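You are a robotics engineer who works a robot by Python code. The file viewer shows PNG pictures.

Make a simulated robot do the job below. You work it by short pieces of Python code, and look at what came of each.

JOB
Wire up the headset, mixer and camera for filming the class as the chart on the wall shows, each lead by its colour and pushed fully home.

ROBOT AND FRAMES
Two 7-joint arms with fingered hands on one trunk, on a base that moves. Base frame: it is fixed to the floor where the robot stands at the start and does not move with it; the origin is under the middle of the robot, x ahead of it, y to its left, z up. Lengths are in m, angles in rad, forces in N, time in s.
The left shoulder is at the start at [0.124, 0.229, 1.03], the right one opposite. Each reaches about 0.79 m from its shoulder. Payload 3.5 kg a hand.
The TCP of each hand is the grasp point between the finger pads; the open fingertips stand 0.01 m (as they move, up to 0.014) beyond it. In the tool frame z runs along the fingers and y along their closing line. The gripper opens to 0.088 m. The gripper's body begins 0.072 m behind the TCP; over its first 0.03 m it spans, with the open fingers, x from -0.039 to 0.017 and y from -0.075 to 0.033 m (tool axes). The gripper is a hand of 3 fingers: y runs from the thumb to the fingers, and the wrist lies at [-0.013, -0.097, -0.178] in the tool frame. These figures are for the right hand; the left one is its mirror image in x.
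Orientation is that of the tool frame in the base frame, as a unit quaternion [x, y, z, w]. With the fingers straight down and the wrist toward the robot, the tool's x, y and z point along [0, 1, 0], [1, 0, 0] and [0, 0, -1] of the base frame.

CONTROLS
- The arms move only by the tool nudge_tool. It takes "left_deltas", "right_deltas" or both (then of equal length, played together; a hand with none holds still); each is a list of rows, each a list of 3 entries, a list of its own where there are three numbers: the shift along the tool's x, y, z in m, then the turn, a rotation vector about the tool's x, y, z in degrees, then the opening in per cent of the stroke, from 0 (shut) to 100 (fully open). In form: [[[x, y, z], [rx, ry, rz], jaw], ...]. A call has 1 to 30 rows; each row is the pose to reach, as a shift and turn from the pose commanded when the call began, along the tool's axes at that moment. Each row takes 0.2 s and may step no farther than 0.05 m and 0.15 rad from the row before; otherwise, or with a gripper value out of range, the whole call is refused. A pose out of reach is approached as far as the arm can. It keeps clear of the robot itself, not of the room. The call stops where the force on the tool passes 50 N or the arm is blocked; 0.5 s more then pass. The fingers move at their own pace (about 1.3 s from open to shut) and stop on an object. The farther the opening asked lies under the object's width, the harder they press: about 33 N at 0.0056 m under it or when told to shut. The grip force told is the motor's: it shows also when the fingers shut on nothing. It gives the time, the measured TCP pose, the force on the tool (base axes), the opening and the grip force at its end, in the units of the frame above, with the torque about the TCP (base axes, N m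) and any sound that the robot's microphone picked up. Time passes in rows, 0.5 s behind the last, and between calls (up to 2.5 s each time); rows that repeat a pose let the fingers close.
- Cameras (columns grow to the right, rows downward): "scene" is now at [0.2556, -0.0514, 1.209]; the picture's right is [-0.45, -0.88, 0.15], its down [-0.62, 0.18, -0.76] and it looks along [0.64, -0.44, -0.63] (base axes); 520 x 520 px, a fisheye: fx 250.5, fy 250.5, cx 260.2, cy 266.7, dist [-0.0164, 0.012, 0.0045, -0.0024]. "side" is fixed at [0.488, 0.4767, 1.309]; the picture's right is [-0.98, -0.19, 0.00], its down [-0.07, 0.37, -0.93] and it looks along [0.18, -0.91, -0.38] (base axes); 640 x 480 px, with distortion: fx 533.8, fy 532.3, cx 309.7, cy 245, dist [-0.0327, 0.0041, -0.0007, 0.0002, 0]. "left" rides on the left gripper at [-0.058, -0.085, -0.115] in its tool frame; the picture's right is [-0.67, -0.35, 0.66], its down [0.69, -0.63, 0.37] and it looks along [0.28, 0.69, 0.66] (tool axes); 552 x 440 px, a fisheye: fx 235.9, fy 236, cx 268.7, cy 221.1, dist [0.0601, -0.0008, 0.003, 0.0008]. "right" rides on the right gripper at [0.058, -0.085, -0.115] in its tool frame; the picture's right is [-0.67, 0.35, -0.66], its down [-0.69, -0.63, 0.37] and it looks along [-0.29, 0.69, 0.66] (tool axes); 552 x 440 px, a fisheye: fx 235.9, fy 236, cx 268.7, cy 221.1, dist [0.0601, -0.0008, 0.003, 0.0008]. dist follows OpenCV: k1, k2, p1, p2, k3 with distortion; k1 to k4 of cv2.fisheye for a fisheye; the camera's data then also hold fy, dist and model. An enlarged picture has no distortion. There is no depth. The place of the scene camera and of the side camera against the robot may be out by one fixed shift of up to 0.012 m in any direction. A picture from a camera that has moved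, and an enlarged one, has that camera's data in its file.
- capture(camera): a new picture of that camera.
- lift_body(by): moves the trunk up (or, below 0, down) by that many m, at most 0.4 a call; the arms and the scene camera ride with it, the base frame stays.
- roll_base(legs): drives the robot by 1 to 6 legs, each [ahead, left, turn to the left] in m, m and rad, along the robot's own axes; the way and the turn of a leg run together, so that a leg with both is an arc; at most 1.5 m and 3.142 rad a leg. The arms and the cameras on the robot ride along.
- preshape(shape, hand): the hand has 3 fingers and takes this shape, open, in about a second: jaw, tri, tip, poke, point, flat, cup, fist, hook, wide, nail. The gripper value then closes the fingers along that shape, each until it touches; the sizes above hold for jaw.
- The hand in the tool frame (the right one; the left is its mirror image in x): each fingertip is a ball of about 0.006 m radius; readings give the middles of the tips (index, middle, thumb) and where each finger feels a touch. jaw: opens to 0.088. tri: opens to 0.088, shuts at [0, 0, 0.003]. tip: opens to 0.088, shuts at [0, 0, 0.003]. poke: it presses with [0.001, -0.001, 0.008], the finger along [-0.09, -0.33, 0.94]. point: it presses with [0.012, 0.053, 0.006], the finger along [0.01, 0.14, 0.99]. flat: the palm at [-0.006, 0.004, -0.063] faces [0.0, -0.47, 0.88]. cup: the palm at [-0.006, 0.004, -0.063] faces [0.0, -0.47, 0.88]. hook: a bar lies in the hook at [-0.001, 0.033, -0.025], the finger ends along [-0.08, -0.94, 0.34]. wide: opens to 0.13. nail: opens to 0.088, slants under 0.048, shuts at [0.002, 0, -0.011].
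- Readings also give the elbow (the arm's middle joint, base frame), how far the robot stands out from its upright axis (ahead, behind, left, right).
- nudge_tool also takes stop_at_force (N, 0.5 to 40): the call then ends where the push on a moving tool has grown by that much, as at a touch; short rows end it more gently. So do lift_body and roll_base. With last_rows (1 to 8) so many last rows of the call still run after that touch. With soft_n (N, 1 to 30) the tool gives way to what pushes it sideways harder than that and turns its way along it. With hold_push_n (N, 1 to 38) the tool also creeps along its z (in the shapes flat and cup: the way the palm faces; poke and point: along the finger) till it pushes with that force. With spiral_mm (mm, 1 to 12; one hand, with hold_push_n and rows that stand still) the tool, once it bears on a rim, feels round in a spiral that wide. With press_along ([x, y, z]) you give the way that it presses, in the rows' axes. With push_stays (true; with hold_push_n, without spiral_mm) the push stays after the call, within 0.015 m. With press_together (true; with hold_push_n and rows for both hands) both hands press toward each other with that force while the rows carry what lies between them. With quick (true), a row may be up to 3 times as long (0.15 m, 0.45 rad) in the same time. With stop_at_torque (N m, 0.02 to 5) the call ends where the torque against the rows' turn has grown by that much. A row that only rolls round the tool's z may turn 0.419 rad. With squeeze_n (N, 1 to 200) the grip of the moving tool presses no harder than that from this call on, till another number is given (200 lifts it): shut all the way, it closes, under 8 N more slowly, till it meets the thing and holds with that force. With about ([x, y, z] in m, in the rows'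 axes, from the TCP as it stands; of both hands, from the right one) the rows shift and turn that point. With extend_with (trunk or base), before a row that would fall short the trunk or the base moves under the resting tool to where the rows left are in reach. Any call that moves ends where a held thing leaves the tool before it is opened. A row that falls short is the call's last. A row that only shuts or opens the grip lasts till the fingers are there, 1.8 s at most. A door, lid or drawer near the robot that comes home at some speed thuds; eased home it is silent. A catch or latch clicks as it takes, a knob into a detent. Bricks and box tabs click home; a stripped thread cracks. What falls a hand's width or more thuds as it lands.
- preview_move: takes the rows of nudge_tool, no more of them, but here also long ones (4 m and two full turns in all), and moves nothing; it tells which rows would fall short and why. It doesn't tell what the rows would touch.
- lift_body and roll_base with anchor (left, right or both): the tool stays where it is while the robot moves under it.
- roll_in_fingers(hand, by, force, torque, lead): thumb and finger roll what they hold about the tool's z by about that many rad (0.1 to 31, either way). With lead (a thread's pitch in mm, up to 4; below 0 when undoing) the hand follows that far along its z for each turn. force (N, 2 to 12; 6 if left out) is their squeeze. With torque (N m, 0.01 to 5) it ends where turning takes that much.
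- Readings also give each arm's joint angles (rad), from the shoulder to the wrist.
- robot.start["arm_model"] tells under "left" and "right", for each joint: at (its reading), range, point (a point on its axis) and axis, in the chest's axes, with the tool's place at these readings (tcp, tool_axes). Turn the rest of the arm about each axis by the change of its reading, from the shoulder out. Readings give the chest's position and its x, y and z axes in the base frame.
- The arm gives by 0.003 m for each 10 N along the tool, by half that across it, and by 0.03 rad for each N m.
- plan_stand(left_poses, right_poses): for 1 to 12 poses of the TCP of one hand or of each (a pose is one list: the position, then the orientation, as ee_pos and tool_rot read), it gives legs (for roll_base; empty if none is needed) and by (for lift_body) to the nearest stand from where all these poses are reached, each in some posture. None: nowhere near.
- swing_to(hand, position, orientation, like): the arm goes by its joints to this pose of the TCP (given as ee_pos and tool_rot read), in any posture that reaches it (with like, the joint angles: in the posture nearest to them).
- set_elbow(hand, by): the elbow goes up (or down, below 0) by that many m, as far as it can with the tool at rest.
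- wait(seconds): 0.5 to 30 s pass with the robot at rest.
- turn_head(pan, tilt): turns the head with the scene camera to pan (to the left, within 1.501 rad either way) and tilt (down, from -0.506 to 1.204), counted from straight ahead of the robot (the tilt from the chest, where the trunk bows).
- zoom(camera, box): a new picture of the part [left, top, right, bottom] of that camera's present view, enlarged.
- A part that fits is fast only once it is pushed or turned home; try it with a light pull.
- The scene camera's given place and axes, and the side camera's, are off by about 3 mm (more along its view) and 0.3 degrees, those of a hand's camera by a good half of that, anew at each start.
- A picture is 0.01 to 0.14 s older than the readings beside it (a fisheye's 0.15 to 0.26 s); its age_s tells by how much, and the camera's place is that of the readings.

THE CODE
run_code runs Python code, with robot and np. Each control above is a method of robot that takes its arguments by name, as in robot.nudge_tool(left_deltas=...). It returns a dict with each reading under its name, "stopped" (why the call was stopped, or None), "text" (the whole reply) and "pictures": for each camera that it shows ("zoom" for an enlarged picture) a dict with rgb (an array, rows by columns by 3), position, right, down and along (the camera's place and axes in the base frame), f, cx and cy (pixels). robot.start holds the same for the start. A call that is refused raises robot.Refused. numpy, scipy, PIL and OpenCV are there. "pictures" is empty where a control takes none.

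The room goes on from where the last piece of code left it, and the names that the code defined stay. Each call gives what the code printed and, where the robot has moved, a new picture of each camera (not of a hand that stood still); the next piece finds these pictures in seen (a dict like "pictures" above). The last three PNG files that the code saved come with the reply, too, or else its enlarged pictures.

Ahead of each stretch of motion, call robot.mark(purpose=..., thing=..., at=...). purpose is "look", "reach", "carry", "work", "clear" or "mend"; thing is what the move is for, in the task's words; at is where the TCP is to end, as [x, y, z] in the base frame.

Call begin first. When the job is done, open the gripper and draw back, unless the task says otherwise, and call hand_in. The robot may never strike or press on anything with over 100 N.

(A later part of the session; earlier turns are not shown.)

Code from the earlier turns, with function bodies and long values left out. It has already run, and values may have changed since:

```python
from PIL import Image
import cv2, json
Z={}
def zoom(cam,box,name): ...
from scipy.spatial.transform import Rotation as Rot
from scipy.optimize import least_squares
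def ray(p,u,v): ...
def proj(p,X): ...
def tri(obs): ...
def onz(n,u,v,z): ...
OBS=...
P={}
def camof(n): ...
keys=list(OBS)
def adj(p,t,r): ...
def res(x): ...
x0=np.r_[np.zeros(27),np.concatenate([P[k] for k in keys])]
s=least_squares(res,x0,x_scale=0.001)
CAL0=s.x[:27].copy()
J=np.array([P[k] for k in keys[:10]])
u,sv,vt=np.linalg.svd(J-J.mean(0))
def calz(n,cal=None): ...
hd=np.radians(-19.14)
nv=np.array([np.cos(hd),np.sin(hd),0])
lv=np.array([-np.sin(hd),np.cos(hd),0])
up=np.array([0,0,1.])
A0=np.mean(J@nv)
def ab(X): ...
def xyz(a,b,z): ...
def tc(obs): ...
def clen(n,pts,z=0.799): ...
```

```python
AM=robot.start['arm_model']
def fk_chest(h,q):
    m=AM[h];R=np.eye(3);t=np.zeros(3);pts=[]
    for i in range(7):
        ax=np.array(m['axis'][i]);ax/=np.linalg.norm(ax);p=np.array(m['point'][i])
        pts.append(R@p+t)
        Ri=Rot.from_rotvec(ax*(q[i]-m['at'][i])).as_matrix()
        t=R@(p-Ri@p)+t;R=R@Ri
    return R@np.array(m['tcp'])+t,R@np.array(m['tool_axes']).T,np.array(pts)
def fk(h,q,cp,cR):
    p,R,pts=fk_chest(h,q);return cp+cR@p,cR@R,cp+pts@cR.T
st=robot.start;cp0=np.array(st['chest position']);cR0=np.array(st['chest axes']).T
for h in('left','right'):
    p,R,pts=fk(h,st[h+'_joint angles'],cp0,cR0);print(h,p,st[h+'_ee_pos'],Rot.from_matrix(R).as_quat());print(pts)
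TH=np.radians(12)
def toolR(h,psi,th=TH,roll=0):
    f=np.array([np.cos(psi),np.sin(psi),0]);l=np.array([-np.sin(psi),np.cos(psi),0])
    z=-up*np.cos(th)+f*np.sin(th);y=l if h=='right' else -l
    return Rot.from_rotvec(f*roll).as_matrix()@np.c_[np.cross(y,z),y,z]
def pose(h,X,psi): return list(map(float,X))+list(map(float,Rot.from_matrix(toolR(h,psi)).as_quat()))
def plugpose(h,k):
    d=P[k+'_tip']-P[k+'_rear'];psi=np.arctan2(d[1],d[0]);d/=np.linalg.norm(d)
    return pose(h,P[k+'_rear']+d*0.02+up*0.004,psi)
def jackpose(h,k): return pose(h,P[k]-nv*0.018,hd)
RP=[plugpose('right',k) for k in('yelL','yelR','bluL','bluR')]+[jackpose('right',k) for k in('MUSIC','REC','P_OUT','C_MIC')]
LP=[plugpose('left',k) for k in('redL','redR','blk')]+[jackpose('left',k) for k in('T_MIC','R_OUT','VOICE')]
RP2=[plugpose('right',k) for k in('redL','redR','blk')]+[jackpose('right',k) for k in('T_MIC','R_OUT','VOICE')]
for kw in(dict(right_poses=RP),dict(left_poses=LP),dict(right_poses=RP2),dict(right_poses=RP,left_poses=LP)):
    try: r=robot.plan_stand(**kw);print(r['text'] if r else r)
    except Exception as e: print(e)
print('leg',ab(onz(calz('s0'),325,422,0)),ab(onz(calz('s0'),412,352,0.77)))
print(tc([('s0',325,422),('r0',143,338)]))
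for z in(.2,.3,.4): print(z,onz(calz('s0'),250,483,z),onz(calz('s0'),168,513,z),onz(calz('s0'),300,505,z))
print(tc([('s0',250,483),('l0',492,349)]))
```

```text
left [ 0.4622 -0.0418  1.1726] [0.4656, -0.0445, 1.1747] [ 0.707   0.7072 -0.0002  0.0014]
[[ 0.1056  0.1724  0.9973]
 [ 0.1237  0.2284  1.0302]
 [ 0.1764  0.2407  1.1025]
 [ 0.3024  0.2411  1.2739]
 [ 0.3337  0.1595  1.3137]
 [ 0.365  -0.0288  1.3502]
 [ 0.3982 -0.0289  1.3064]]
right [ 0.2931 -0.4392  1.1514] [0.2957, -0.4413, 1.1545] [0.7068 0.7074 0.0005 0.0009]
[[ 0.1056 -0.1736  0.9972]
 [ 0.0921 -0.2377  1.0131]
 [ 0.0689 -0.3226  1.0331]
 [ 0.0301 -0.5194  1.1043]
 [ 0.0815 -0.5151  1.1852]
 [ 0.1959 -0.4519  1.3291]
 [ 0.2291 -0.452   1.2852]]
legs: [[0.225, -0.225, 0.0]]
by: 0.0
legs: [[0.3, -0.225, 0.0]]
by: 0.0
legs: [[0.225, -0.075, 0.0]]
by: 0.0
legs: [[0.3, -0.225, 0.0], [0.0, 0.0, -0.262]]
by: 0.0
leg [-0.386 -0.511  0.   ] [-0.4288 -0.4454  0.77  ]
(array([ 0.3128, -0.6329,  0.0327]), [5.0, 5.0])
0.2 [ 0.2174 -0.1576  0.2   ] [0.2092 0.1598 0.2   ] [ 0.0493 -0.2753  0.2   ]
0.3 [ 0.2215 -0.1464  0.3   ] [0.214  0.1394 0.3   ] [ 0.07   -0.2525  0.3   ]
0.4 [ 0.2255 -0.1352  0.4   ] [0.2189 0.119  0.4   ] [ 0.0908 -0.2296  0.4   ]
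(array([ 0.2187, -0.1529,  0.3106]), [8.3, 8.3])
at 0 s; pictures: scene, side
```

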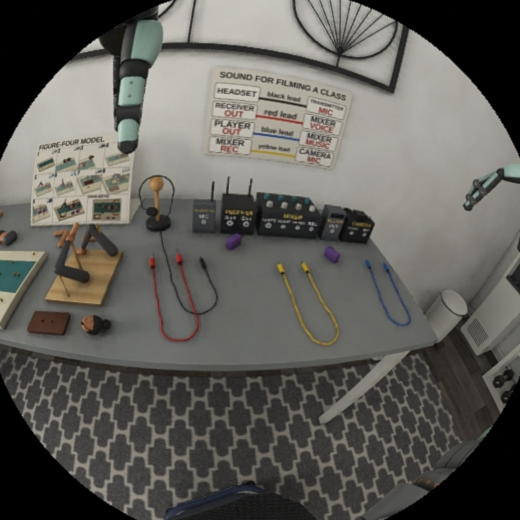

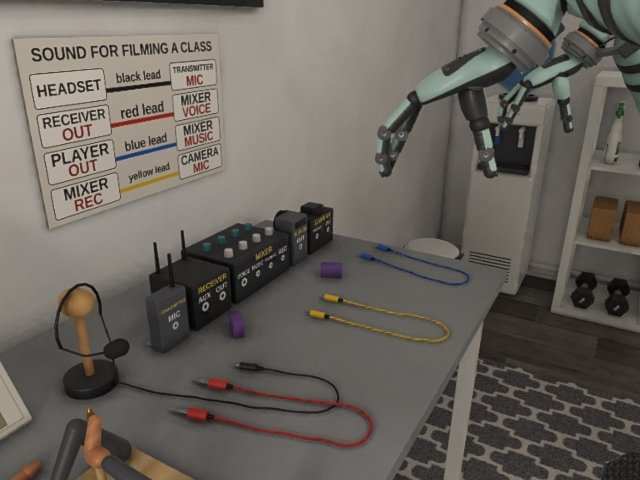

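```python
LIM={h:np.array(AM[h]['range']) for h in AM}
def ik(h,X,R,cp,cR,q0,wq=0.0,qref=None):
    lo,hi=LIM[h][:,0]+0.02,LIM[h][:,1]-0.02
    qref=q0 if qref is None else qref
    def f(q):
        p,Rq,_=fk(h,q,cp,cR)
        return np.r_[(p-X)*10,Rot.from_matrix(Rq@R.T).as_rotvec()*2,wq*(q-qref)]
    s=least_squares(f,np.clip(q0,lo+1e-4,hi-1e-4),bounds=(lo,hi),max_nfev=60)
    return s.x,np.linalg.norm(s.fun[:6])
def stand(a,b,phi,dz=0):
    o=xyz(a,b,0);Rz=Rot.from_euler('z',hd+phi).as_matrix()
    return o+Rz@(cp0+[0,0,dz]),Rz@cR0
rng=np.random.default_rng(0)
cp,cR=stand(-0.66,-0.15,0)
import time;t0=time.time()
for h,ps in(('right',RP[6]),('left',LP[3])):
    X=np.array(ps[:3]);R=Rot.from_quat(ps[3:]).as_matrix();S=[]
    for i in range(40):
        q0=rng.uniform(LIM[h][:,0],LIM[h][:,1])
        q,e=ik(h,X,R,cp,cR,q0,0.003,LIM[h].mean(1))
        if e<0.01:
            m=np.min(np.minimum(q-LIM[h][:,0],LIM[h][:,1]-q));S.append((m,q,ab(fk(h,q,cp,cR)[2][3])))
    S.sort(key=lambda s:-s[0])
    print(h)
    for s_ in S[:25]:print(round(s_[0],2),s_[1].round(2),s_[2].round(2))
print(time.time()-t0)
```

```text
right
1.14 [ 1.48  1.08 -0.93  1.37 -1.63  1.39  1.63] [-0.29 -0.57  0.98]
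1.14 [ 1.54  1.11 -1.04  1.38 -1.53  1.33  1.63] [-0.29 -0.58  1.  ]
1.14 [ 1.57  1.13 -1.1   1.38 -1.48  1.29  1.63] [-0.29 -0.58  1.01]
1.13 [ 1.7   1.16 -1.32  1.38 -1.3   1.18  1.61] [-0.29 -0.57  1.03]
1.13 [ 1.71  1.16 -1.35  1.38 -1.28  1.17  1.6 ] [-0.29 -0.57  1.03]
1.13 [ 1.72  1.16 -1.35  1.38 -1.28  1.17  1.6 ] [-0.29 -0.57  1.04]
1.03 [ 1.37  1.   -0.71  1.37 -1.83  1.54  1.61] [-0.29 -0.57  0.95]
0.84 [ 1.22  0.72 -0.22  1.36  2.02 -1.99 -0.43] [-0.29 -0.52  0.89]
0.84 [ 1.22  0.72 -0.22  1.36  2.03 -1.98 -0.43] [-0.29 -0.52  0.89]
0.82 [ 1.95  1.17 -1.74  1.38 -0.94  1.01  1.5 ] [-0.29 -0.56  1.08]
0.78 [ 1.26  0.83 -0.39  1.36  2.09 -1.81 -0.5 ] [-0.29 -0.54  0.91]
0.78 [ 1.26  0.84 -0.39  1.36  2.09 -1.81 -0.5 ] [-0.29 -0.54  0.91]
0.74 [ 1.28  0.89 -0.48  1.36  2.12 -1.73 -0.54] [-0.29 -0.55  0.92]
0.74 [ 1.28  0.89 -0.48  1.36  2.12 -1.73 -0.54] [-0.29 -0.55  0.92]
0.71 [ 1.32  0.94 -0.57  1.36  2.16 -1.65 -0.58] [-0.29 -0.56  0.93]
0.35 [ 2.22 -0.05  2.21  1.37  1.19  2.12 -0.05] [-0.26 -0.26  1.07]
0.35 [ 2.21 -0.05  2.19  1.37 -0.47 -2.14 -1.72] [-0.26 -0.26  1.06]
0.3 [ 2.13 -0.1   2.05  1.38  1.22  2.28 -0.11] [-0.26 -0.25  1.04]
0.26 [ 2.27 -0.    2.31  1.37  1.16  2.02 -0.02] [-0.26 -0.26  1.08]
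0.24 [ 1.97 -0.16  1.76  1.38  0.17 -2.57 -1.28] [-0.26 -0.25  0.99]
0.02 [ 2.34  0.99 -2.45  1.37 -2.84 -0.88 -1.62] [-0.29 -0.51  1.15]
0.02 [ 2.34  0.99 -2.45  1.37 -2.84 -0.88 -1.62] [-0.29 -0.51  1.15]
0.02 [ 2.34  0.99 -2.45  1.37 -2.84 -0.88 -1.62] [-0.29 -0.51  1.15]
0.02 [ 2.34  0.99 -2.45  1.37 -2.84 -0.88 -1.62] [-0.29 -0.51  1.15]
0.02 [ 2.34  0.99 -2.45  1.37 -2.84 -0.88 -1.62] [-0.29 -0.51  1.15]
left
1.16 [ 1.54  1.16 -1.07  1.36 -1.48  1.34  1.56] [-0.3   0.28  1.  ]
1.15 [ 1.68  1.2  -1.31  1.36 -1.29  1.22  1.54] [-0.3   0.28  1.03]
1.15 [ 1.68  1.2  -1.31  1.36 -1.28  1.22  1.54] [-0.3   0.28  1.03]
1.15 [ 1.68  1.2  -1.31  1.36 -1.28  1.22  1.54] [-0.3   0.28  1.03]
1.15 [ 1.68  1.2  -1.31  1.36 -1.28  1.22  1.54] [-0.3   0.28  1.03]
1.15 [ 1.68  1.2  -1.31  1.36 -1.28  1.22  1.54] [-0.3   0.28  1.03]
1.15 [ 1.68  1.2  -1.31  1.36 -1.28  1.22  1.54] [-0.3   0.28  1.03]
1.1 [ 1.78  1.21 -1.46  1.36 -1.16  1.16  1.51] [-0.3   0.28  1.05]
0.81 [ 1.27  0.93 -0.47  1.34 -2.05  1.75  1.49] [-0.3   0.26  0.93]
0.81 [ 1.2   0.74 -0.17  1.34  2.06 -2.04 -0.45] [-0.29  0.23  0.89]
0.72 [ 1.26  0.9  -0.42  1.34  2.14 -1.8  -0.55] [-0.3   0.25  0.92]
0.7 [ 1.27  0.92 -0.45  1.34  2.16 -1.76 -0.57] [-0.3   0.26  0.92]
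0.7 [ 1.27  0.92 -0.45  1.34  2.16 -1.76 -0.57] [-0.3   0.26  0.92]
0.7 [ 1.27  0.92 -0.45  1.34  2.16 -1.76 -0.57] [-0.3   0.26  0.92]
0.46 [ 1.53  1.15 -1.04  1.36  2.4  -1.35 -0.81] [-0.3   0.28  1.  ]
0.36 [ 2.13 -0.04  2.06  1.36  1.17  2.29 -0.15] [-0.25 -0.03  1.05]
0.34 [ 2.09 -0.06  1.98  1.36  1.18  2.38 -0.19] [-0.25 -0.04  1.03]
0.31 [ 2.24  0.03  2.26  1.35  1.13  2.09 -0.07] [-0.25 -0.02  1.08]
0.02 [ 2.33  1.03 -2.46  1.35 -2.84 -0.93 -1.63] [-0.29  0.22  1.15]
0.02 [ 2.33  1.03 -2.46  1.35 -2.84 -0.93 -1.63] [-0.29  0.22  1.15]
0.02 [1.25 0.31 0.4  1.34 2.6  2.84 0.5 ] [-0.27  0.12  0.85]
0.02 [1.25 0.31 0.4  1.34 2.6  2.84 0.5 ] [-0.27  0.12  0.85]
0.02 [1.25 0.31 0.4  1.34 2.6  2.84 0.5 ] [-0.27  0.12  0.85]
0.02 [ 2.33  1.03 -2.46  1.35 -2.84 -0.93 -1.63] [-0.29  0.22  1.15]
0.02 [1.25 0.31 0.4  1.34 2.6  2.84 0.5 ] [-0.27  0.12  0.85]
12.651642322540283
at 0 s; pictures: none, as the robot has not moved
```

```python
def targets():
    T={}
    for k in('blk','redR','redL','yelL','yelR','bluL','bluR'):
        ps=plugpose('right',k);T[k]=(np.array(ps[:3]),Rot.from_quat(ps[3:]).as_matrix())
    T['redL50']=(T['redL'][0]-lv*0.02,toolR('right',hd+np.radians(50)))
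    T['yelL45']=(T['yelL'][0]-lv*0.02,toolR('right',hd+np.radians(45)))
    for k in('T_MIC','R_OUT','VOICE','MUSIC','REC','P_OUT','C_MIC'):
        T[k]=(P[k]-nv*0.018,toolR('right',hd))
    return T
T=targets()
qA=np.array([1.6,1.14,-1.15,1.38,-1.45,1.28,1.63]);qB=np.array([1.4,1.0,-0.8,1.36,2.25,-1.5,-0.65])
def evalstand(a,b,phi,ks,qs):
    cp,cR=stand(a,b,np.radians(phi))
    for k in ks:
        out=f'{k:7s}'
        for q0 in qs:
            q,e=ik('right',*T[k],cp,cR,q0,0.002);m=np.min(np.minimum(q-LIM['right'][:,0],LIM['right'][:,1]-q))
            out+=f' | e{e:.3f} m{m:.2f} {q.round(2)} el{ab(fk("right",q,cp,cR)[2][3]).round(2)}'
        print(out)
evalstand(-0.64,-0.05,0,T,[qA,qB])
print();evalstand(-0.66,0.13,0,['blk','redR','redL','redL50','T_MIC','R_OUT','VOICE'],[qA,qB])
print();evalstand(-0.66,-0.17,0,['yelL','yelL45','yelR','bluL','bluR','MUSIC','REC','P_OUT','C_MIC'],[qA,qB])
```

```text
blk     | e0.000 m0.70 [ 1.75  0.59 -1.27  1.67 -1.8   1.05  2.31] el[-0.21 -0.32  0.99] | e0.000 m0.85 [ 1.66  0.55 -1.15  1.66  1.87 -1.17 -0.23] el[-0.21 -0.32  0.96]
redR    | e0.000 m0.66 [ 1.79  0.39 -1.25  1.44 -1.85  1.07  2.34] el[-0.21 -0.26  0.99] | e0.000 m0.77 [ 1.74  0.36 -1.18  1.44  1.83 -1.15 -0.2 ] el[-0.21 -0.26  0.97]
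redL    | e0.000 m0.59 [ 1.91  0.19 -1.33  1.24 -1.75  1.    2.36] el[-0.22 -0.19  1.  ] | e0.000 m0.57 [ 1.84  0.17 -1.24  1.24  1.85 -1.09 -0.22] el[-0.22 -0.19  0.98]
yelL    | e0.000 m0.39 [ 1.45  1.21 -1.09  2.12 -1.78  1.04  2.31] el[-0.3  -0.5   0.99] | e0.000 m0.40 [ 1.21  1.07 -0.76  2.11  1.9  -1.32 -0.18] el[-0.3  -0.49  0.93]
yelR    | e0.000 m0.41 [ 1.41  1.42 -1.11  2.11 -1.54  0.97  2.05] el[-0.34 -0.54  1.02] | e0.000 m0.42 [ 1.11  1.29 -0.7   2.09  2.07 -1.24 -0.43] el[-0.35 -0.54  0.96]
bluL    | e0.000 m0.75 [ 1.31  1.81 -1.25  1.77 -0.99  1.    1.37] el[-0.44 -0.57  1.07] | e0.000 m0.27 [ 0.75  1.74 -0.59  1.74  2.59 -1.1  -1.1 ] el[-0.45 -0.58  1.04]
bluR    | e0.000 m0.71 [ 1.3   1.85 -1.32  1.58 -0.88  1.16  1.06] el[-0.45 -0.57  1.08] | e0.000 m0.05 [ 0.61  1.79 -0.54  1.56  2.81 -1.23 -1.33] el[-0.46 -0.58  1.05]
redL50  | e0.000 m0.51 [ 1.9   0.11 -1.26  0.93 -1.46  1.41  1.31] el[-0.23 -0.17  0.99] | e0.000 m0.46 [ 1.79  0.06 -1.05  0.93  2.29 -1.55 -0.92] el[-0.23 -0.17  0.97]
yelL45  | e0.000 m0.67 [ 1.55  1.14 -1.18  1.84 -1.4   1.42  1.22] el[-0.28 -0.48  1.  ] | e0.000 m0.38 [ 1.31  1.02 -0.82  1.83  2.48 -1.69 -0.88] el[-0.28 -0.47  0.94]
T_MIC   | e0.000 m0.79 [ 1.89  0.45 -1.31  1.11 -1.64  1.06  2.21] el[-0.21 -0.27  1.02] | e0.000 m0.80 [ 1.77  0.39 -1.07  1.11  1.89 -1.23 -0.29] el[-0.21 -0.27  0.98]
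R_OUT   | e0.000 m0.88 [ 1.73  0.79 -1.21  1.42 -1.67  1.13  2.12] el[-0.22 -0.38  1.01] | e0.000 m0.90 [ 1.59  0.72 -0.94  1.41  1.96 -1.33 -0.32] el[-0.22 -0.37  0.96]
VOICE   | e0.000 m1.01 [ 1.67  0.96 -1.18  1.5  -1.6   1.15  2.  ] el[-0.24 -0.43  1.01] | e0.000 m0.82 [ 1.5   0.86 -0.87  1.49  2.04 -1.38 -0.4 ] el[-0.24 -0.42  0.96]
MUSIC   | e0.000 m1.00 [ 1.63  1.06 -1.16  1.51 -1.54  1.18  1.88] el[-0.26 -0.46  1.01] | e0.000 m0.75 [ 1.44  0.96 -0.83  1.51  2.12 -1.41 -0.48] el[-0.26 -0.45  0.96]
REC     | e0.000 m1.04 [ 1.55  1.23 -1.12  1.48 -1.42  1.26  1.62] el[-0.3  -0.5   1.01] | e0.000 m0.58 [ 1.34  1.12 -0.75  1.47  2.28 -1.48 -0.67] el[-0.29 -0.49  0.97]
P_OUT   | e0.000 m1.15 [ 1.5   1.33 -1.11  1.36 -1.34  1.37  1.37] el[-0.32 -0.52  1.02] | e0.000 m0.48 [ 1.25  1.19 -0.63  1.35  2.39 -1.62 -0.8 ] el[-0.32 -0.51  0.96]
C_MIC   | e0.000 m0.94 [ 1.49  1.37 -1.15  0.97 -1.32  1.68  0.87] el[-0.33 -0.53  1.02] | e0.000 m0.26 [ 1.27  1.26 -0.64  0.96  2.6  -1.88 -1.06] el[-0.32 -0.52  0.98]

blk     | e0.000 m0.62 [ 1.55  1.09 -1.16  1.89 -1.57  1.12  1.91] el[-0.29 -0.29  0.99] | e0.000 m0.63 [ 1.33  0.97 -0.84  1.88  2.1  -1.39 -0.48] el[-0.3  -0.28  0.94]
redR    | e0.000 m0.71 [ 1.72  0.94 -1.32  1.8  -1.57  0.99  2.1 ] el[-0.26 -0.24  1.01] | e0.000 m0.72 [ 1.44  0.82 -0.93  1.79  1.98 -1.34 -0.35] el[-0.27 -0.23  0.94]
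redL    | e0.000 m0.75 [ 1.67  0.73 -1.2   1.75 -1.8   1.1   2.25] el[-0.24 -0.19  0.98] | e0.000 m0.76 [ 1.58  0.69 -1.08  1.75  1.9  -1.23 -0.25] el[-0.24 -0.19  0.95]
redL50  | e0.000 m1.02 [ 1.73  0.68 -1.25  1.5  -1.45  1.43  1.29] el[-0.23 -0.17  0.99] | e0.000 m0.48 [ 1.56  0.59 -0.98  1.49  2.39 -1.66 -0.86] el[-0.24 -0.16  0.94]
T_MIC   | e0.000 m1.07 [ 1.7   0.89 -1.19  1.37 -1.58  1.17  1.93] el[-0.25 -0.23  1.01] | e0.000 m0.81 [ 1.54  0.8  -0.89  1.36  2.05 -1.39 -0.45] el[-0.25 -0.22  0.96]
R_OUT   | e0.000 m1.13 [ 1.6   1.13 -1.14  1.38 -1.45  1.27  1.63] el[-0.29 -0.3   1.01] | e0.000 m0.62 [ 1.41  1.03 -0.78  1.37  2.24 -1.49 -0.65] el[-0.29 -0.29  0.96]
VOICE   | e0.000 m1.20 [ 1.55  1.23 -1.13  1.31 -1.38  1.36  1.43] el[-0.31 -0.32  1.01] | e0.000 m0.51 [ 1.35  1.12 -0.73  1.3   2.35 -1.58 -0.78] el[-0.31 -0.31  0.97]

yelL    | e0.000 m0.43 [ 1.73  0.85 -1.32  1.9  -1.87  0.95  2.57] el[-0.25 -0.52  1.01] | e0.000 m0.62 [ 1.47  0.74 -0.98  1.89  1.73 -1.29 -0.  ] el[-0.26 -0.51  0.93]
yelL45  | e0.000 m0.89 [ 1.7   0.79 -1.26  1.62 -1.44  1.35  1.39] el[-0.24 -0.5   1.  ] | e0.000 m0.53 [ 1.48  0.68 -0.93  1.61  2.33 -1.64 -0.78] el[-0.25 -0.49  0.93]
yelR    | e0.000 m0.54 [ 1.53  1.02 -1.12  1.98 -1.87  1.08  2.38] el[-0.28 -0.58  0.98] | e0.000 m0.55 [ 1.34  0.91 -0.86  1.97  1.83 -1.32 -0.12] el[-0.29 -0.57  0.93]
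bluL    | e0.000 m0.58 [ 1.36  1.6  -1.14  1.93 -1.37  0.9   1.95] el[-0.41 -0.68  1.04] | e0.000 m0.60 [ 0.99  1.47 -0.64  1.92  2.15 -1.12 -0.56] el[-0.41 -0.68  0.99]
bluR    | e0.000 m0.66 [ 1.32  1.74 -1.19  1.85 -1.12  0.93  1.6 ] el[-0.44 -0.69  1.06] | e0.000 m0.49 [ 0.79  1.61 -0.51  1.83  2.37 -1.12 -0.85] el[-0.45 -0.7   1.01]
MUSIC   | e0.000 m0.96 [ 1.77  0.74 -1.24  1.29 -1.61  1.12  2.04] el[-0.24 -0.48  1.01] | e0.000 m0.87 [ 1.63  0.67 -0.97  1.29  1.99 -1.33 -0.39] el[-0.24 -0.48  0.97]
REC     | e0.000 m1.12 [ 1.67  0.95 -1.18  1.39 -1.55  1.19  1.87] el[-0.26 -0.55  1.01] | e0.000 m0.77 [ 1.5   0.86 -0.86  1.38  2.09 -1.41 -0.49] el[-0.26 -0.54  0.96]
P_OUT   | e0.000 m1.12 [ 1.61  1.1  -1.15  1.39 -1.47  1.25  1.68] el[-0.29 -0.59  1.01] | e0.000 m0.65 [ 1.42  1.   -0.8   1.38  2.21 -1.47 -0.62] el[-0.29 -0.58  0.96]
C_MIC   | e0.000 m1.19 [ 1.53  1.27 -1.13  1.22 -1.35  1.44  1.28] el[-0.32 -0.63  1.02] | e0.000 m0.46 [ 1.3   1.14 -0.65  1.21  2.4  -1.68 -0.85] el[-0.32 -0.62  0.96]
at 0 s; pictures: none, as the robot has not moved
```

```python
evalstand(-0.70,-0.11,19.14,T,[qA,qB])
base_goal=xyz(-0.70,-0.11,0);print('base goal',base_goal)
q_now=np.array(st['right_joint angles'])
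Xg,Rg=T['bluL'];Xpre=Xg+up*0.14-nv*0.02-base_goal
for q0 in(np.array([1.2,2.0,-1.2,1.8,-1.0,1.0,1.37]),np.array([0.75,2.0,-0.6,1.74,2.59,-1.1,-1.1])):
    q,e=ik('right',Xpre,Rg,cp0,cR0,q0,0.002);print(q.round(2),e)
    for t in np.linspace(0,1,11):
        p,R,pts=fk('right',q_now+(q-q_now)*t,cp0,cR0);print(round(t,1),p.round(2),R[:,2].round(2),pts[3].round(2),pts[5].round(2))
```

```text
blk     | e0.000 m0.65 [ 1.62  0.89 -1.18  1.69 -1.83  1.06  2.35] el[-0.2  -0.32  0.99] | e0.000 m0.83 [ 1.46  0.81 -0.94  1.69  1.82 -1.27 -0.16] el[-0.21 -0.32  0.94]
redR    | e0.000 m0.60 [ 1.73  0.71 -1.26  1.47 -1.82  1.02  2.4 ] el[-0.2  -0.26  0.99] | e0.000 m1.05 [ 1.6   0.65 -1.05  1.46  1.79 -1.2  -0.15] el[-0.2  -0.26  0.96]
redL    | e0.000 m0.60 [ 1.81  0.5  -1.31  1.26 -1.78  1.    2.4 ] el[-0.21 -0.2   1.  ] | e0.000 m0.85 [ 1.69  0.45 -1.09  1.26  1.77 -1.18 -0.16] el[-0.22 -0.19  0.96]
yelL    | e0.000 m0.36 [ 1.36  1.56 -1.1   2.16 -1.66  0.85  2.39] el[-0.29 -0.5   1.03] | e0.000 m0.37 [ 1.03  1.44 -0.67  2.14  1.9  -1.07 -0.22] el[-0.29 -0.51  0.98]
yelR    | e0.000 m0.37 [ 1.37  1.78 -1.23  2.15 -1.34  0.74  2.06] el[-0.33 -0.53  1.07] | e0.000 m0.39 [ 0.74  1.65 -0.48  2.12  2.12 -0.95 -0.54] el[-0.33 -0.54  1.02]
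bluL    | e0.000 m0.43 [ 1.56  2.14 -1.72  1.82 -0.77  0.88  1.27] el[-0.43 -0.57  1.11] | e0.000 m0.02 [ 1.54  2.14 -1.7   1.82  2.84 -0.88 -1.42] el[-0.43 -0.57  1.11]
bluR    | e0.000 m0.39 [ 1.5   2.17 -1.78  1.64 -0.65  1.06  0.95] el[-0.44 -0.57  1.11] | e0.000 m0.02 [ 1.98  2.22 -2.1   1.63  2.84 -1.14 -1.45] el[-0.45 -0.58  1.08]
redL50  | e0.000 m0.83 [ 1.81  0.43 -1.26  0.97 -1.45  1.38  1.36] el[-0.22 -0.18  0.99] | e0.000 m0.55 [ 1.72  0.39 -1.05  0.96  2.31 -1.51 -0.91] el[-0.22 -0.18  0.97]
yelL45  | e0.000 m0.63 [ 1.4   1.47 -1.12  1.88 -1.28  1.31  1.24] el[-0.27 -0.48  1.02] | e0.000 m0.37 [ 1.07  1.33 -0.65  1.87  2.5  -1.55 -0.95] el[-0.27 -0.48  0.96]
T_MIC   | e0.000 m0.74 [ 1.76  0.76 -1.23  1.16 -1.73  1.09  2.26] el[-0.2  -0.28  1.01] | e0.000 m1.02 [ 1.63  0.7  -0.94  1.15  1.84 -1.27 -0.23] el[-0.2  -0.27  0.97]
R_OUT   | e0.000 m0.83 [ 1.61  1.12 -1.15  1.47 -1.65  1.09  2.17] el[-0.21 -0.39  1.01] | e0.000 m0.90 [ 1.43  1.03 -0.83  1.46  1.96 -1.3  -0.29] el[-0.21 -0.38  0.97]
VOICE   | e0.000 m0.96 [ 1.53  1.29 -1.13  1.54 -1.54  1.08  2.04] el[-0.24 -0.44  1.02] | e0.000 m0.81 [ 1.3   1.18 -0.73  1.53  2.05 -1.33 -0.38] el[-0.24 -0.43  0.97]
MUSIC   | e0.000 m0.95 [ 1.47  1.4  -1.1   1.56 -1.46  1.1   1.93] el[-0.25 -0.47  1.02] | e0.000 m0.75 [ 1.18  1.25 -0.6   1.55  2.12 -1.37 -0.45] el[-0.25 -0.46  0.96]
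REC     | e0.000 m0.99 [ 1.32  1.58 -1.03  1.53 -1.28  1.15  1.64] el[-0.29 -0.51  1.04] | e0.000 m0.56 [ 0.97  1.41 -0.46  1.51  2.3  -1.41 -0.67] el[-0.29 -0.51  0.98]
P_OUT   | e0.000 m0.87 [ 1.33  1.69 -1.14  1.43 -1.09  1.21  1.35] el[-0.31 -0.52  1.05] | e0.000 m0.43 [ 0.79  1.46 -0.27  1.4   2.43 -1.52 -0.82] el[-0.31 -0.53  0.98]
C_MIC   | e0.000 m0.83 [ 1.24  1.73 -1.19  1.06 -1.    1.53  0.86] el[-0.32 -0.53  1.05] | e0.000 m0.21 [ 0.69  1.52 -0.18  1.03  2.66 -1.8  -1.08] el[-0.33 -0.54  0.99]
base goal [ 0.1441 -0.1664  0.    ]
[ 1.33  2.34 -1.19  1.82 -0.82  1.24  1.34] 9.263943879345132e-07
0.0 [ 0.29 -0.44  1.15] [ 0. -0. -1.] [ 0.03 -0.52  1.1 ] [ 0.2  -0.45  1.33]
0.1 [ 0.38 -0.44  1.13] [ 0.15  0.17 -0.97] [ 0.06 -0.53  1.08] [ 0.25 -0.47  1.29]
0.2 [ 0.46 -0.44  1.12] [ 0.34  0.21 -0.92] [ 0.1  -0.53  1.07] [ 0.31 -0.46  1.26]
0.3 [ 0.53 -0.43  1.13] [ 0.53  0.18 -0.83] [ 0.13 -0.53  1.08] [ 0.36 -0.44  1.23]
0.4 [ 0.59 -0.41  1.15] [ 0.7   0.13 -0.7 ] [ 0.15 -0.53  1.09] [ 0.39 -0.42  1.2 ]
0.5 [ 0.62 -0.37  1.16] [ 0.81  0.11 -0.57] [ 0.17 -0.52  1.11] [ 0.42 -0.41  1.19]
0.6 [ 0.62 -0.34  1.16] [ 0.85  0.14 -0.51] [ 0.17 -0.51  1.13] [ 0.43 -0.41  1.17]
0.7 [ 0.61 -0.33  1.13] [ 0.81  0.16 -0.56] [ 0.16 -0.5   1.14] [ 0.43 -0.43  1.16]
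0.8 [ 0.57 -0.36  1.07] [ 0.7   0.11 -0.7 ] [ 0.13 -0.5   1.16] [ 0.42 -0.46  1.16]
0.9 [ 0.51 -0.42  1.01] [ 0.49 -0.01 -0.87] [ 0.1  -0.49  1.16] [ 0.39 -0.51  1.14]
1.0 [ 0.42 -0.49  0.95] [ 0.18 -0.11 -0.98] [ 0.07 -0.49  1.15] [ 0.35 -0.56  1.12]
[ 1.71  2.3  -1.42  1.82  2.84 -1.34 -0.93] 1.3409420809210734e-05
0.0 [ 0.29 -0.44  1.15] [ 0. -0. -1.] [ 0.03 -0.52  1.1 ] [ 0.2  -0.45  1.33]
0.1 [ 0.33 -0.42  1.11] [-0.07  0.05 -1.  ] [ 0.06 -0.53  1.08] [ 0.25 -0.47  1.29]
0.2 [ 0.36 -0.4   1.07] [-0.13  0.04 -0.99] [ 0.1  -0.54  1.07] [ 0.3  -0.46  1.26]
0.3 [ 0.39 -0.37  1.05] [-0.16 -0.   -0.99] [ 0.13 -0.53  1.07] [ 0.35 -0.44  1.23]
0.4 [ 0.41 -0.35  1.03] [-0.16 -0.06 -0.98] [ 0.15 -0.53  1.08] [ 0.39 -0.42  1.22]
0.5 [ 0.42 -0.34  1.01] [-0.14 -0.13 -0.98] [ 0.17 -0.52  1.1 ] [ 0.41 -0.41  1.2 ]
0.6 [ 0.44 -0.35  1.  ] [-0.1  -0.18 -0.98] [ 0.16 -0.51  1.12] [ 0.42 -0.41  1.19]
0.7 [ 0.44 -0.38  0.99] [-0.05 -0.2  -0.98] [ 0.15 -0.51  1.14] [ 0.42 -0.43  1.19]
0.8 [ 0.44 -0.41  0.99] [ 0.01 -0.2  -0.98] [ 0.12 -0.51  1.14] [ 0.41 -0.47  1.18]
0.9 [ 0.43 -0.45  0.97] [ 0.09 -0.17 -0.98] [ 0.09 -0.51  1.14] [ 0.38 -0.51  1.16]
1.0 [ 0.42 -0.49  0.95] [ 0.18 -0.11 -0.98] [ 0.06 -0.51  1.11] [ 0.35 -0.56  1.12]
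at 0 s; pictures: none, as the robot has not moved
```

```python
g=xyz(-0.67,-0.19,0);x0_,y0_,h0_=st['robot x, y, heading'];dth=hd-h0_
d=Rot.from_euler('z',-(h0_+dth/2)).apply(g-[x0_,y0_,0])/np.sinc(dth/2/np.pi)
endtcp=g+Rot.from_euler('z',dth).apply(st['right_ee_pos'])
robot.mark(purpose='reach',thing='blue lead',at=[float(v) for v in endtcp])
S=robot.roll_base(legs=[[float(d[0]),float(d[1]),float(dth)]])
print(S['text']);print(g,hd)
```

```text
time_s: 2.6
left_ee_pos: [0.5738, -0.4441, 1.1771]
left_tool_rot: [0.814, 0.581, 0.0, -0.001]
left_force: [0.4, 0.4, 0.2]
left_torque: [0.0, 0.03, 0.01]
left_finger_gap: 0.0876
left_grasp_force: 0.0
left_shape: jaw
left_fingertips: [[-0.0045, 0.049, 0.0026], [0.0087, 0.05, 0.0029], [0.0005, -0.0501, 0.0008]]
left_joint angles: [2.815, 0.723, -1.494, 1.459, 2.513, -1.986, 1.983]
left_elbow: [0.5125, -0.1234, 1.273]
right_ee_pos: [0.2858, -0.7658, 1.1551]
right_tool_rot: [0.813, 0.582, 0.0, -0.002]
right_force: [-0.4, 0.8, -0.3]
right_torque: [-0.01, 0.01, -0.01]
right_finger_gap: 0.0877
right_grasp_force: 0.2
right_shape: jaw
right_fingertips: [[0.0058, 0.0487, 0.0017], [-0.0091, 0.0504, 0.0031], [0.001, -0.0509, 0.0006]]
right_joint angles: [-1.114, 1.511, 2.405, 1.866, 2.843, -2.274, 1.164]
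right_elbow: [0.0074, -0.7535, 1.1072]
trunk travel left (down, up): [-0.1, 0.355]
robot x, y, heading: [0.1506, -0.2512, -0.333]
stands out: [0.529, 0.262, 0.301, 0.591]
chest position: [0.2147, -0.2766, 1.015]
chest axes: [[0.8938, -0.3075, -0.3263], [0.3259, 0.9454, 0.0017], [0.308, -0.1078, 0.9453]]
head pan, tilt: [-0.496, 0.394]
[ 0.1462 -0.2519  0.    ] -0.3340560188317147
at 3 s; pictures: scene, right, left, side
```

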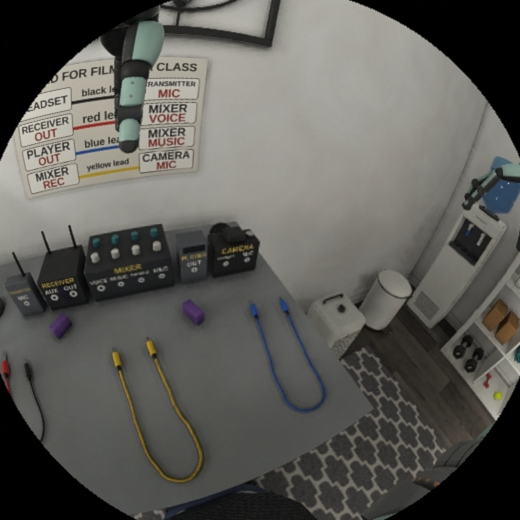

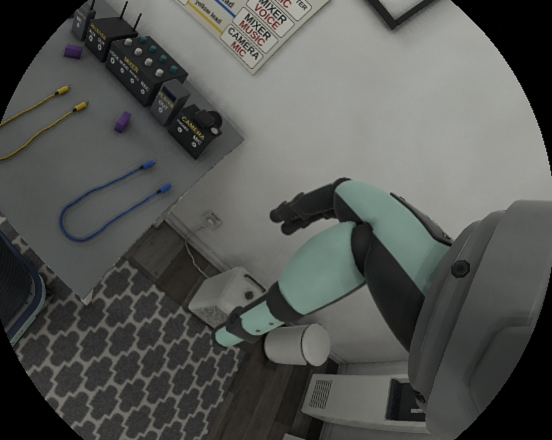

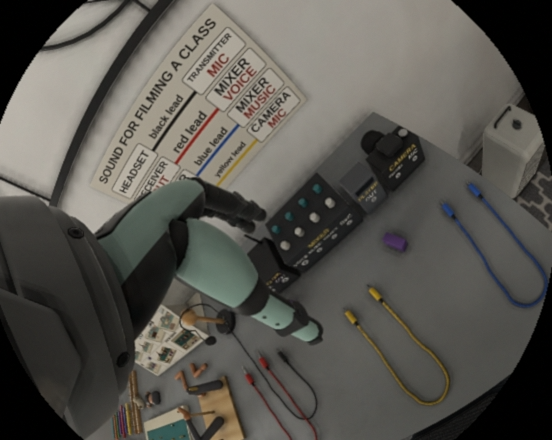

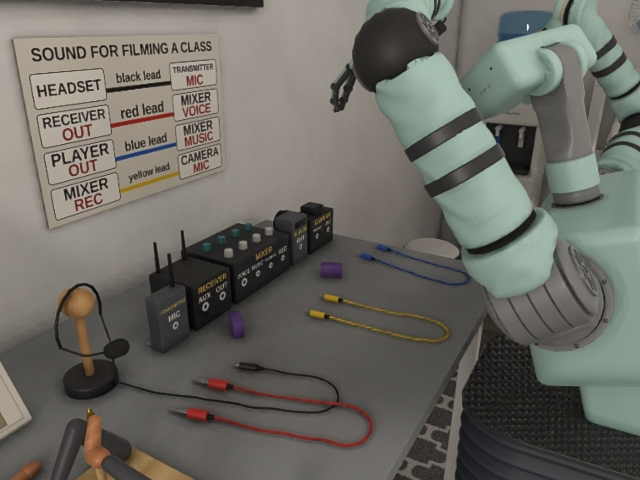

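```python
from scipy.ndimage import map_coordinates, gaussian_filter
SIZE={'scene':(520,520),'side':(640,480),'left':(552,440),'right':(552,440)}
CAMI={'scene':0,'side':1,'left':2,'right':3}
# camera-frame calibration
CAL=np.zeros(27);CAL[:3]=CAL0[:3]
for c,n in(('scene','s0'),('side','d0'),('left','l0'),('right','r0')):
    M=np.array([Z[n][a] for a in('right','down','along')]);i=CAMI[c];v=CAL0[3+6*i:9+6*i]
    CAL[3+6*i:9+6*i]=np.r_[M@v[:3],M@v[3:]]
def cal(p,cam,C=None,extra=None):
    C=CAL if C is None else C;i=CAMI[cam];v=C[3+6*i:9+6*i].copy()
    if extra is not None: v=v+extra
    M=np.array([p[a] for a in('right','down','along')]).T
    return adj(p,M@v[:3]+(C[:3] if i<2 else 0),M@v[3:])
def cap(cam):
    p=robot.capture(camera=cam)['pictures'][cam];return p
def zat(cam,X,full=None,half=None):
    full=cap(cam) if full is None else full
    u,v=proj(cal(full,cam),X);W,H=SIZE[cam]
    if not(0<u<W and 0<v<H): return None
    half=half or 42
    box=[int(max(0,u-half)),int(max(0,v-half)),int(min(W,u+half)),int(min(H,v+half))]
    p=robot.zoom(camera=cam,box=box)['pictures']['zoom'];p['cam']=cam
    return p
def projs(p,X):
    d=X-p['position'];z=d@p['along']
    return np.stack([p['cx']+p['f']*(d@p['right'])/z,p['cy']+p['f']*(d@p['down'])/z],-1)
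def ring(p,cam,X,big):
    q=cal(p,cam);s=0.0002;g=np.arange(-70,71)*s
    G=X+g[None,:,None]*(-lv)+g[:,None,None]*(-up)
    uv=projs(q,G);gray=p['rgb'].astype(float).mean(2)
    im=map_coordinates(gray,[uv[...,1],uv[...,0]],order=1,mode='nearest').astype(np.float32)
    ro,ri=(0.0078,0.0036) if big else (0.0057,0.0022)
    t=np.arange(-46,47)*s;r=np.hypot(*np.meshgrid(t,t))
    tm=gaussian_filter(((r<ro)&(r>ri)).astype(np.float32),2)
    mask=(r<ro+0.0014).astype(np.float32)
    m=cv2.matchTemplate(im,tm,cv2.TM_CCOEFF_NORMED,mask=mask);m[~np.isfinite(m)]=-1
    iy,ix=np.unravel_index(m.argmax(),m.shape);sc=m.max()
    def sub(a,b,c): return 0.5*(a-c)/(a-2*b+c)
    if 0<iy<m.shape[0]-1 and 0<ix<m.shape[1]-1: fx,fy=ix+sub(*m[iy,ix-1:ix+2]),iy+sub(*m[iy-1:iy+2,ix])
    else: fx,fy,sc=ix,iy,0
    Y=X+(fx-24)*s*(-lv)+(fy-24)*s*(-up)
    return projs(q,Y),sc,Y-X,im
JK=keys[:10];BIG={'R_AUX','R_OUT','VOICE'}
RO=[]  # ring observations: (shot id, cam, picture without rgb, jack, uv)
def strip(p): return {k:v for k,v in p.items() if k!='rgb'}
shot=0
def rings(cam,jacks=JK,thr=0.8):
    global shot;shot+=1;full=cap(cam);ims=[]
    for k in jacks:
        p=zat(cam,P[k],full)
        if p is None: continue
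        uv,sc,d,im=ring(p,cam,P[k],k in BIG);ims.append(im)
        print(cam,k,round(float(sc),2),'db,dz mm',round(d@lv*1e3,1),round(d[2]*1e3,1))
        if sc>thr: RO.append((shot,cam,strip(p),k,uv))
    return np.hstack(ims+[np.zeros((141,141))]*(10-len(ims)))
rows=[rings(c) for c in('scene','side','left','right')]
Image.fromarray(np.vstack(rows).clip(0,255).astype(np.uint8)).save('rings.png')
# older pictures too
for ns,cam in((('s1','s2','s6'),'scene'),(('l1','l2'),'left'),(('r1',),'right')):
    shot+=1
    for k in JK:
        for n,u,v in OBS[k]:
            if n in ns:
                uv,sc,d,im=ring(Z[n],cam,P[k],k in BIG)
                if sc>0.75: RO.append((shot,cam,strip(Z[n]),k,uv))
print(len(RO))
```

```text
scene T_MIC 0.6 db,dz mm 1.7 -0.5
scene R_AUX 0.75 db,dz mm 1.5 -0.2
scene R_OUT 0.74 db,dz mm 1.2 -0.1
scene VOICE 0.74 db,dz mm 1.2 -0.3
scene MUSIC 0.66 db,dz mm 1.4 -0.4
scene PHONES 0.66 db,dz mm 1.4 -0.2
scene REC 0.63 db,dz mm 1.3 -0.3
scene P_OUT 0.58 db,dz mm 1.8 -0.1
scene C_PH 0.64 db,dz mm 1.3 -0.4
scene C_MIC 0.64 db,dz mm 0.7 -0.7
side T_MIC 0.58 db,dz mm -0.3 -0.2
side R_AUX 0.72 db,dz mm -0.1 0.2
side R_OUT 0.72 db,dz mm -0.1 0.0
side VOICE 0.72 db,dz mm -0.2 0.0
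side MUSIC 0.65 db,dz mm -0.2 -0.0
side PHONES 0.67 db,dz mm -0.3 0.1
side REC 0.66 db,dz mm -0.2 0.2
side P_OUT 0.61 db,dz mm -0.3 0.3
side C_PH 0.67 db,dz mm -0.0 0.0
side C_MIC 0.67 db,dz mm 0.0 -0.0
left T_MIC 0.0 db,dz mm -4.8 -4.8
left R_AUX 0.35 db,dz mm 0.7 0.2
left R_OUT 0.76 db,dz mm 2.0 0.4
left VOICE 0.74 db,dz mm 2.3 -0.3
left MUSIC 0.66 db,dz mm 2.5 -0.4
left PHONES 0.67 db,dz mm 2.6 -0.6
left REC 0.64 db,dz mm 2.5 -1.2
left P_OUT 0.57 db,dz mm 2.9 -1.7
left C_PH 0.63 db,dz mm 2.2 -1.9
left C_MIC 0.63 db,dz mm 1.6 -2.2
right T_MIC 0.0 db,dz mm 4.8 -1.0
right R_AUX 0.0 db,dz mm 4.8 -0.8
right R_OUT 0.77 db,dz mm 4.4 -0.9
right VOICE 0.72 db,dz mm 3.9 -0.9
right MUSIC 0.65 db,dz mm 4.2 -1.2
right PHONES 0.68 db,dz mm 4.2 -1.2
right REC 0.62 db,dz mm 4.0 -1.2
right P_OUT 0.56 db,dz mm 4.6 -1.3
right C_PH 0.61 db,dz mm 3.7 -1.6
right C_MIC 0.6 db,dz mm 3.0 -1.7
11
at 3 s; pictures: rings.png
```

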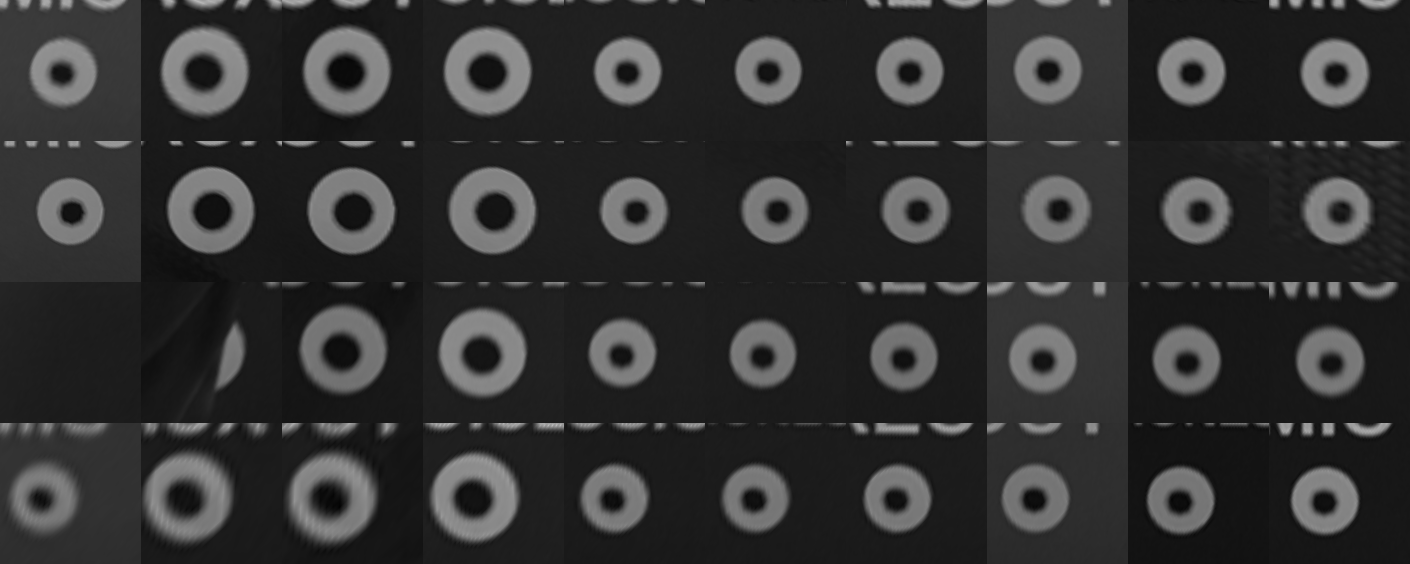

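```python
def ring(p,cam,X,big):
    q=cal(p,cam);s=0.0002;N=90;g=np.arange(-N,N+1)*s
    G=X+g[None,:,None]*(-lv)+g[:,None,None]*(-up)
    uv=projs(q,G);gray=p['rgb'].astype(float).mean(2)
    im=map_coordinates(gray,[uv[...,1],uv[...,0]],order=1,mode='nearest').astype(np.float32)
    ro,ri=(0.0087,0.0037) if big else (0.0067,0.0024)
    n=52;t=np.arange(-n,n+1)*s;r=np.hypot(*np.meshgrid(t,t))
    tm=gaussian_filter(((r<ro)&(r>ri)).astype(np.float32),2)
    mask=((r<ro+0.0015)&((r>ri+0.001)|(r<ri-0.0012))).astype(np.float32)
    m=cv2.matchTemplate(im,tm,cv2.TM_CCOEFF_NORMED,mask=mask);m[~np.isfinite(m)]=-1
    iy,ix=np.unravel_index(m.argmax(),m.shape);sc=m.max()
    def sub(a,b,c): return 0.5*(a-c)/(a-2*b+c)
    if 0<iy<m.shape[0]-1 and 0<ix<m.shape[1]-1: fx,fy=ix+sub(*m[iy,ix-1:ix+2]),iy+sub(*m[iy-1:iy+2,ix])
    else: fx,fy,sc=ix,iy,0
    Y=X+(fx-(N-n))*s*(-lv)+(fy-(N-n))*s*(-up)
    return projs(q,Y),sc,Y-X,im[20:-20,20:-20]
RO=[];shot=0
def rings(cam,jacks=JK,thr=0.93,verbose=True):
    global shot;shot+=1;full=cap(cam);ims=[];o=[]
    for k in jacks:
        p=zat(cam,P[k],full)
        if p is None: continue
        uv,sc,d,im=ring(p,cam,P[k],k in BIG);ims.append(im)
        o.append(f'{k}:{sc:.2f}({d@lv*1e3:.1f},{d[2]*1e3:.1f})')
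        if sc>thr: RO.append((shot if cam!='side' else 0,cam,strip(p),k,uv))
    if verbose: print(cam,' '.join(o))
    return np.hstack(ims+[np.zeros((141,141))]*(10-len(ims)))
rows=[rings(c) for c in('scene','side','left','right')]
for ns,cam in((('s1','s2','s6'),'scene'),(('l1','l2'),'left'),(('r1',),'right')):
    shot+=1
    for k in JK:
        for n,u,v in OBS[k]:
            if n in ns:
                uv,sc,d,im=ring(Z[n],cam,P[k],k in BIG)
                if sc>0.85: RO.append((shot,cam,strip(Z[n]),k,uv))
print(len(RO))
SH={}
def bundle():
    global CAL,hd,nv,lv,A0,SH,ZJ
    ids=sorted({r[0] for r in RO});ix={s:i for i,s in enumerate(ids)}
    def jp(x):
        h,a,z=x[27:30];n=np.array([np.cos(h),np.sin(h),0]);l=np.array([-np.sin(h),np.cos(h),0])
        return {k:a*n+x[30+i]*l+z*up for i,k in enumerate(JK)}
    def res(x):
        JP=jp(x);E=x[40:].reshape(-1,6);r=[];cache={}
        for s,cam,p,k,uv in RO:
            if s not in cache: cache[s]=cal(p,cam,x[:27],E[ix[s]] if cam!='side' else None)
            q=dict(cache[s]);q.update(f=p['f'],cx=p['cx'],cy=p['cy'])
            r+=list((projs(q,JP[k])-uv)/p['f']/0.0004)
        r+=list(x[:3]/0.006);c=x[3:27].reshape(4,6)
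        for i in range(4):
            s=1 if i<2 else .55
            r+=list(c[i,:3]/(np.array([0.002,0.002,0.003])*s))+list(c[i,3:]/(np.radians(0.2)*s))
        r+=list((E/np.array([.001]*3+[.002]*3)).ravel())
        return np.array(r)
    x0=np.r_[CAL,hd,A0,np.mean([P[k][2] for k in JK]),[P[k]@lv for k in JK],np.concatenate([SH.get(s,np.zeros(6)) for s in ids])]
    s=least_squares(res,x0,x_scale=0.001,max_nfev=8)
    x=s.x;CAL=x[:27].copy();JP=jp(x);hd,A0,ZJ=x[27:30]
    nv=np.array([np.cos(hd),np.sin(hd),0]);lv=np.array([-np.sin(hd),np.cos(hd),0])
    for k in JK:P[k]=JP[k]
    SH={s_:x[40:].reshape(-1,6)[ix[s_]] for s_ in ids}
    print('cost',s.cost,len(s.fun),'hd',np.degrees(hd),'A0',A0,'z',ZJ,'b',x[30:40]);print(CAL[:3]*1e3);print((CAL[3:].reshape(4,6)*1e3).round(1))
    for s_ in ids[-8:]:print(s_,[r[1] for r in RO if r[0]==s_][0],(SH[s_]*1e3).round(1))
bundle()
def show(ims,name='v.png',h=None):
    ims=[i['rgb'] if isinstance(i,dict) else i for i in ims if i is not None];H=max(i.shape[0] for i in ims)
    Image.fromarray(np.hstack([np.pad(i,((0,H-i.shape[0]),(0,0),(0,0))) for i in ims])).save(name)
mid=(P['bluL_tip']+P['bluL_rear'])/2
V={c:zat(c,mid) for c in('scene','side','left','right')}
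show([V['scene'],V['side']],'a.png');show([V['left'],V['right']],'b.png')
```

```text
scene T_MIC:0.98(1.4,-0.3) R_AUX:0.99(1.3,-0.1) R_OUT:0.99(1.1,-0.0) VOICE:1.00(1.2,-0.2) MUSIC:1.00(1.3,-0.1) PHONES:0.99(1.4,-0.0) REC:0.99(1.3,-0.1) P_OUT:0.99(1.9,0.1) C_PH:1.00(1.4,-0.2) C_MIC:0.99(0.9,-0.5)
side T_MIC:0.98(0.0,0.0) R_AUX:0.99(0.1,0.3) R_OUT:0.99(0.2,0.1) VOICE:0.99(0.2,0.2) MUSIC:0.99(0.1,0.2) PHONES:0.99(0.1,0.2) REC:0.99(0.2,0.3) P_OUT:0.98(0.2,0.5) C_PH:0.99(0.4,0.2) C_MIC:0.98(0.4,0.1)
left T_MIC:0.18(-6.4,-4.2) R_AUX:0.35(1.4,0.6) R_OUT:0.99(1.8,0.6) VOICE:0.99(2.2,-0.0) MUSIC:0.99(2.4,-0.1) PHONES:0.99(2.5,-0.3) REC:0.99(2.5,-0.8) P_OUT:0.99(2.9,-1.2) C_PH:0.99(2.3,-1.5) C_MIC:0.99(1.8,-1.8)
right T_MIC:0.96(5.3,-0.9) R_AUX:0.97(4.8,-0.8) R_OUT:0.97(4.1,-0.9) VOICE:0.99(3.7,-0.8) MUSIC:0.99(4.0,-1.0) PHONES:0.99(4.0,-1.0) REC:0.99(3.8,-1.0) P_OUT:0.99(4.4,-0.9) C_PH:0.99(3.5,-1.4) C_MIC:0.99(2.9,-1.4)
65
cost 9.23710018835497 199 hd -19.396532780413313 A0 0.887874935276992 z 0.8407135973040478 b [ 0.0657 -0.0101 -0.058  -0.1249 -0.1709 -0.2168 -0.2629 -0.3369 -0.412  -0.4662]
[ 1.4633  4.6412 -2.6581]
[[ 0.2 -0.4 -0.1  1.3 -1.5 -1.7]
 [-0.2  0.9 -1.1 -1.6  0.8 -0.6]
 [ 0.4 -0.4 -2.1  1.   2.4 -0.9]
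 [-0.6 -0.8  0.9 -0.3  0.9 -0.1]]
0 side [-0. -0.  0. -0.  0.  0.]
1 scene [-0.  -0.1  0.1  0.2 -0.5 -0.2]
3 left [ 0.5 -0.6 -0.6  0.5  1.1 -1.1]
4 right [-0.6 -0.9  0.6  0.1  0.9 -0.3]
5 scene [ 0.1 -0.  -0.1  0.3 -0.  -0.3]
6 left [-0.2  0.3 -0.2  0.6  1.5  0.2]
7 right [ 0.   0.3 -0.3 -0.4 -0.   0.2]
at 3 s; pictures: a.png, b.png
```

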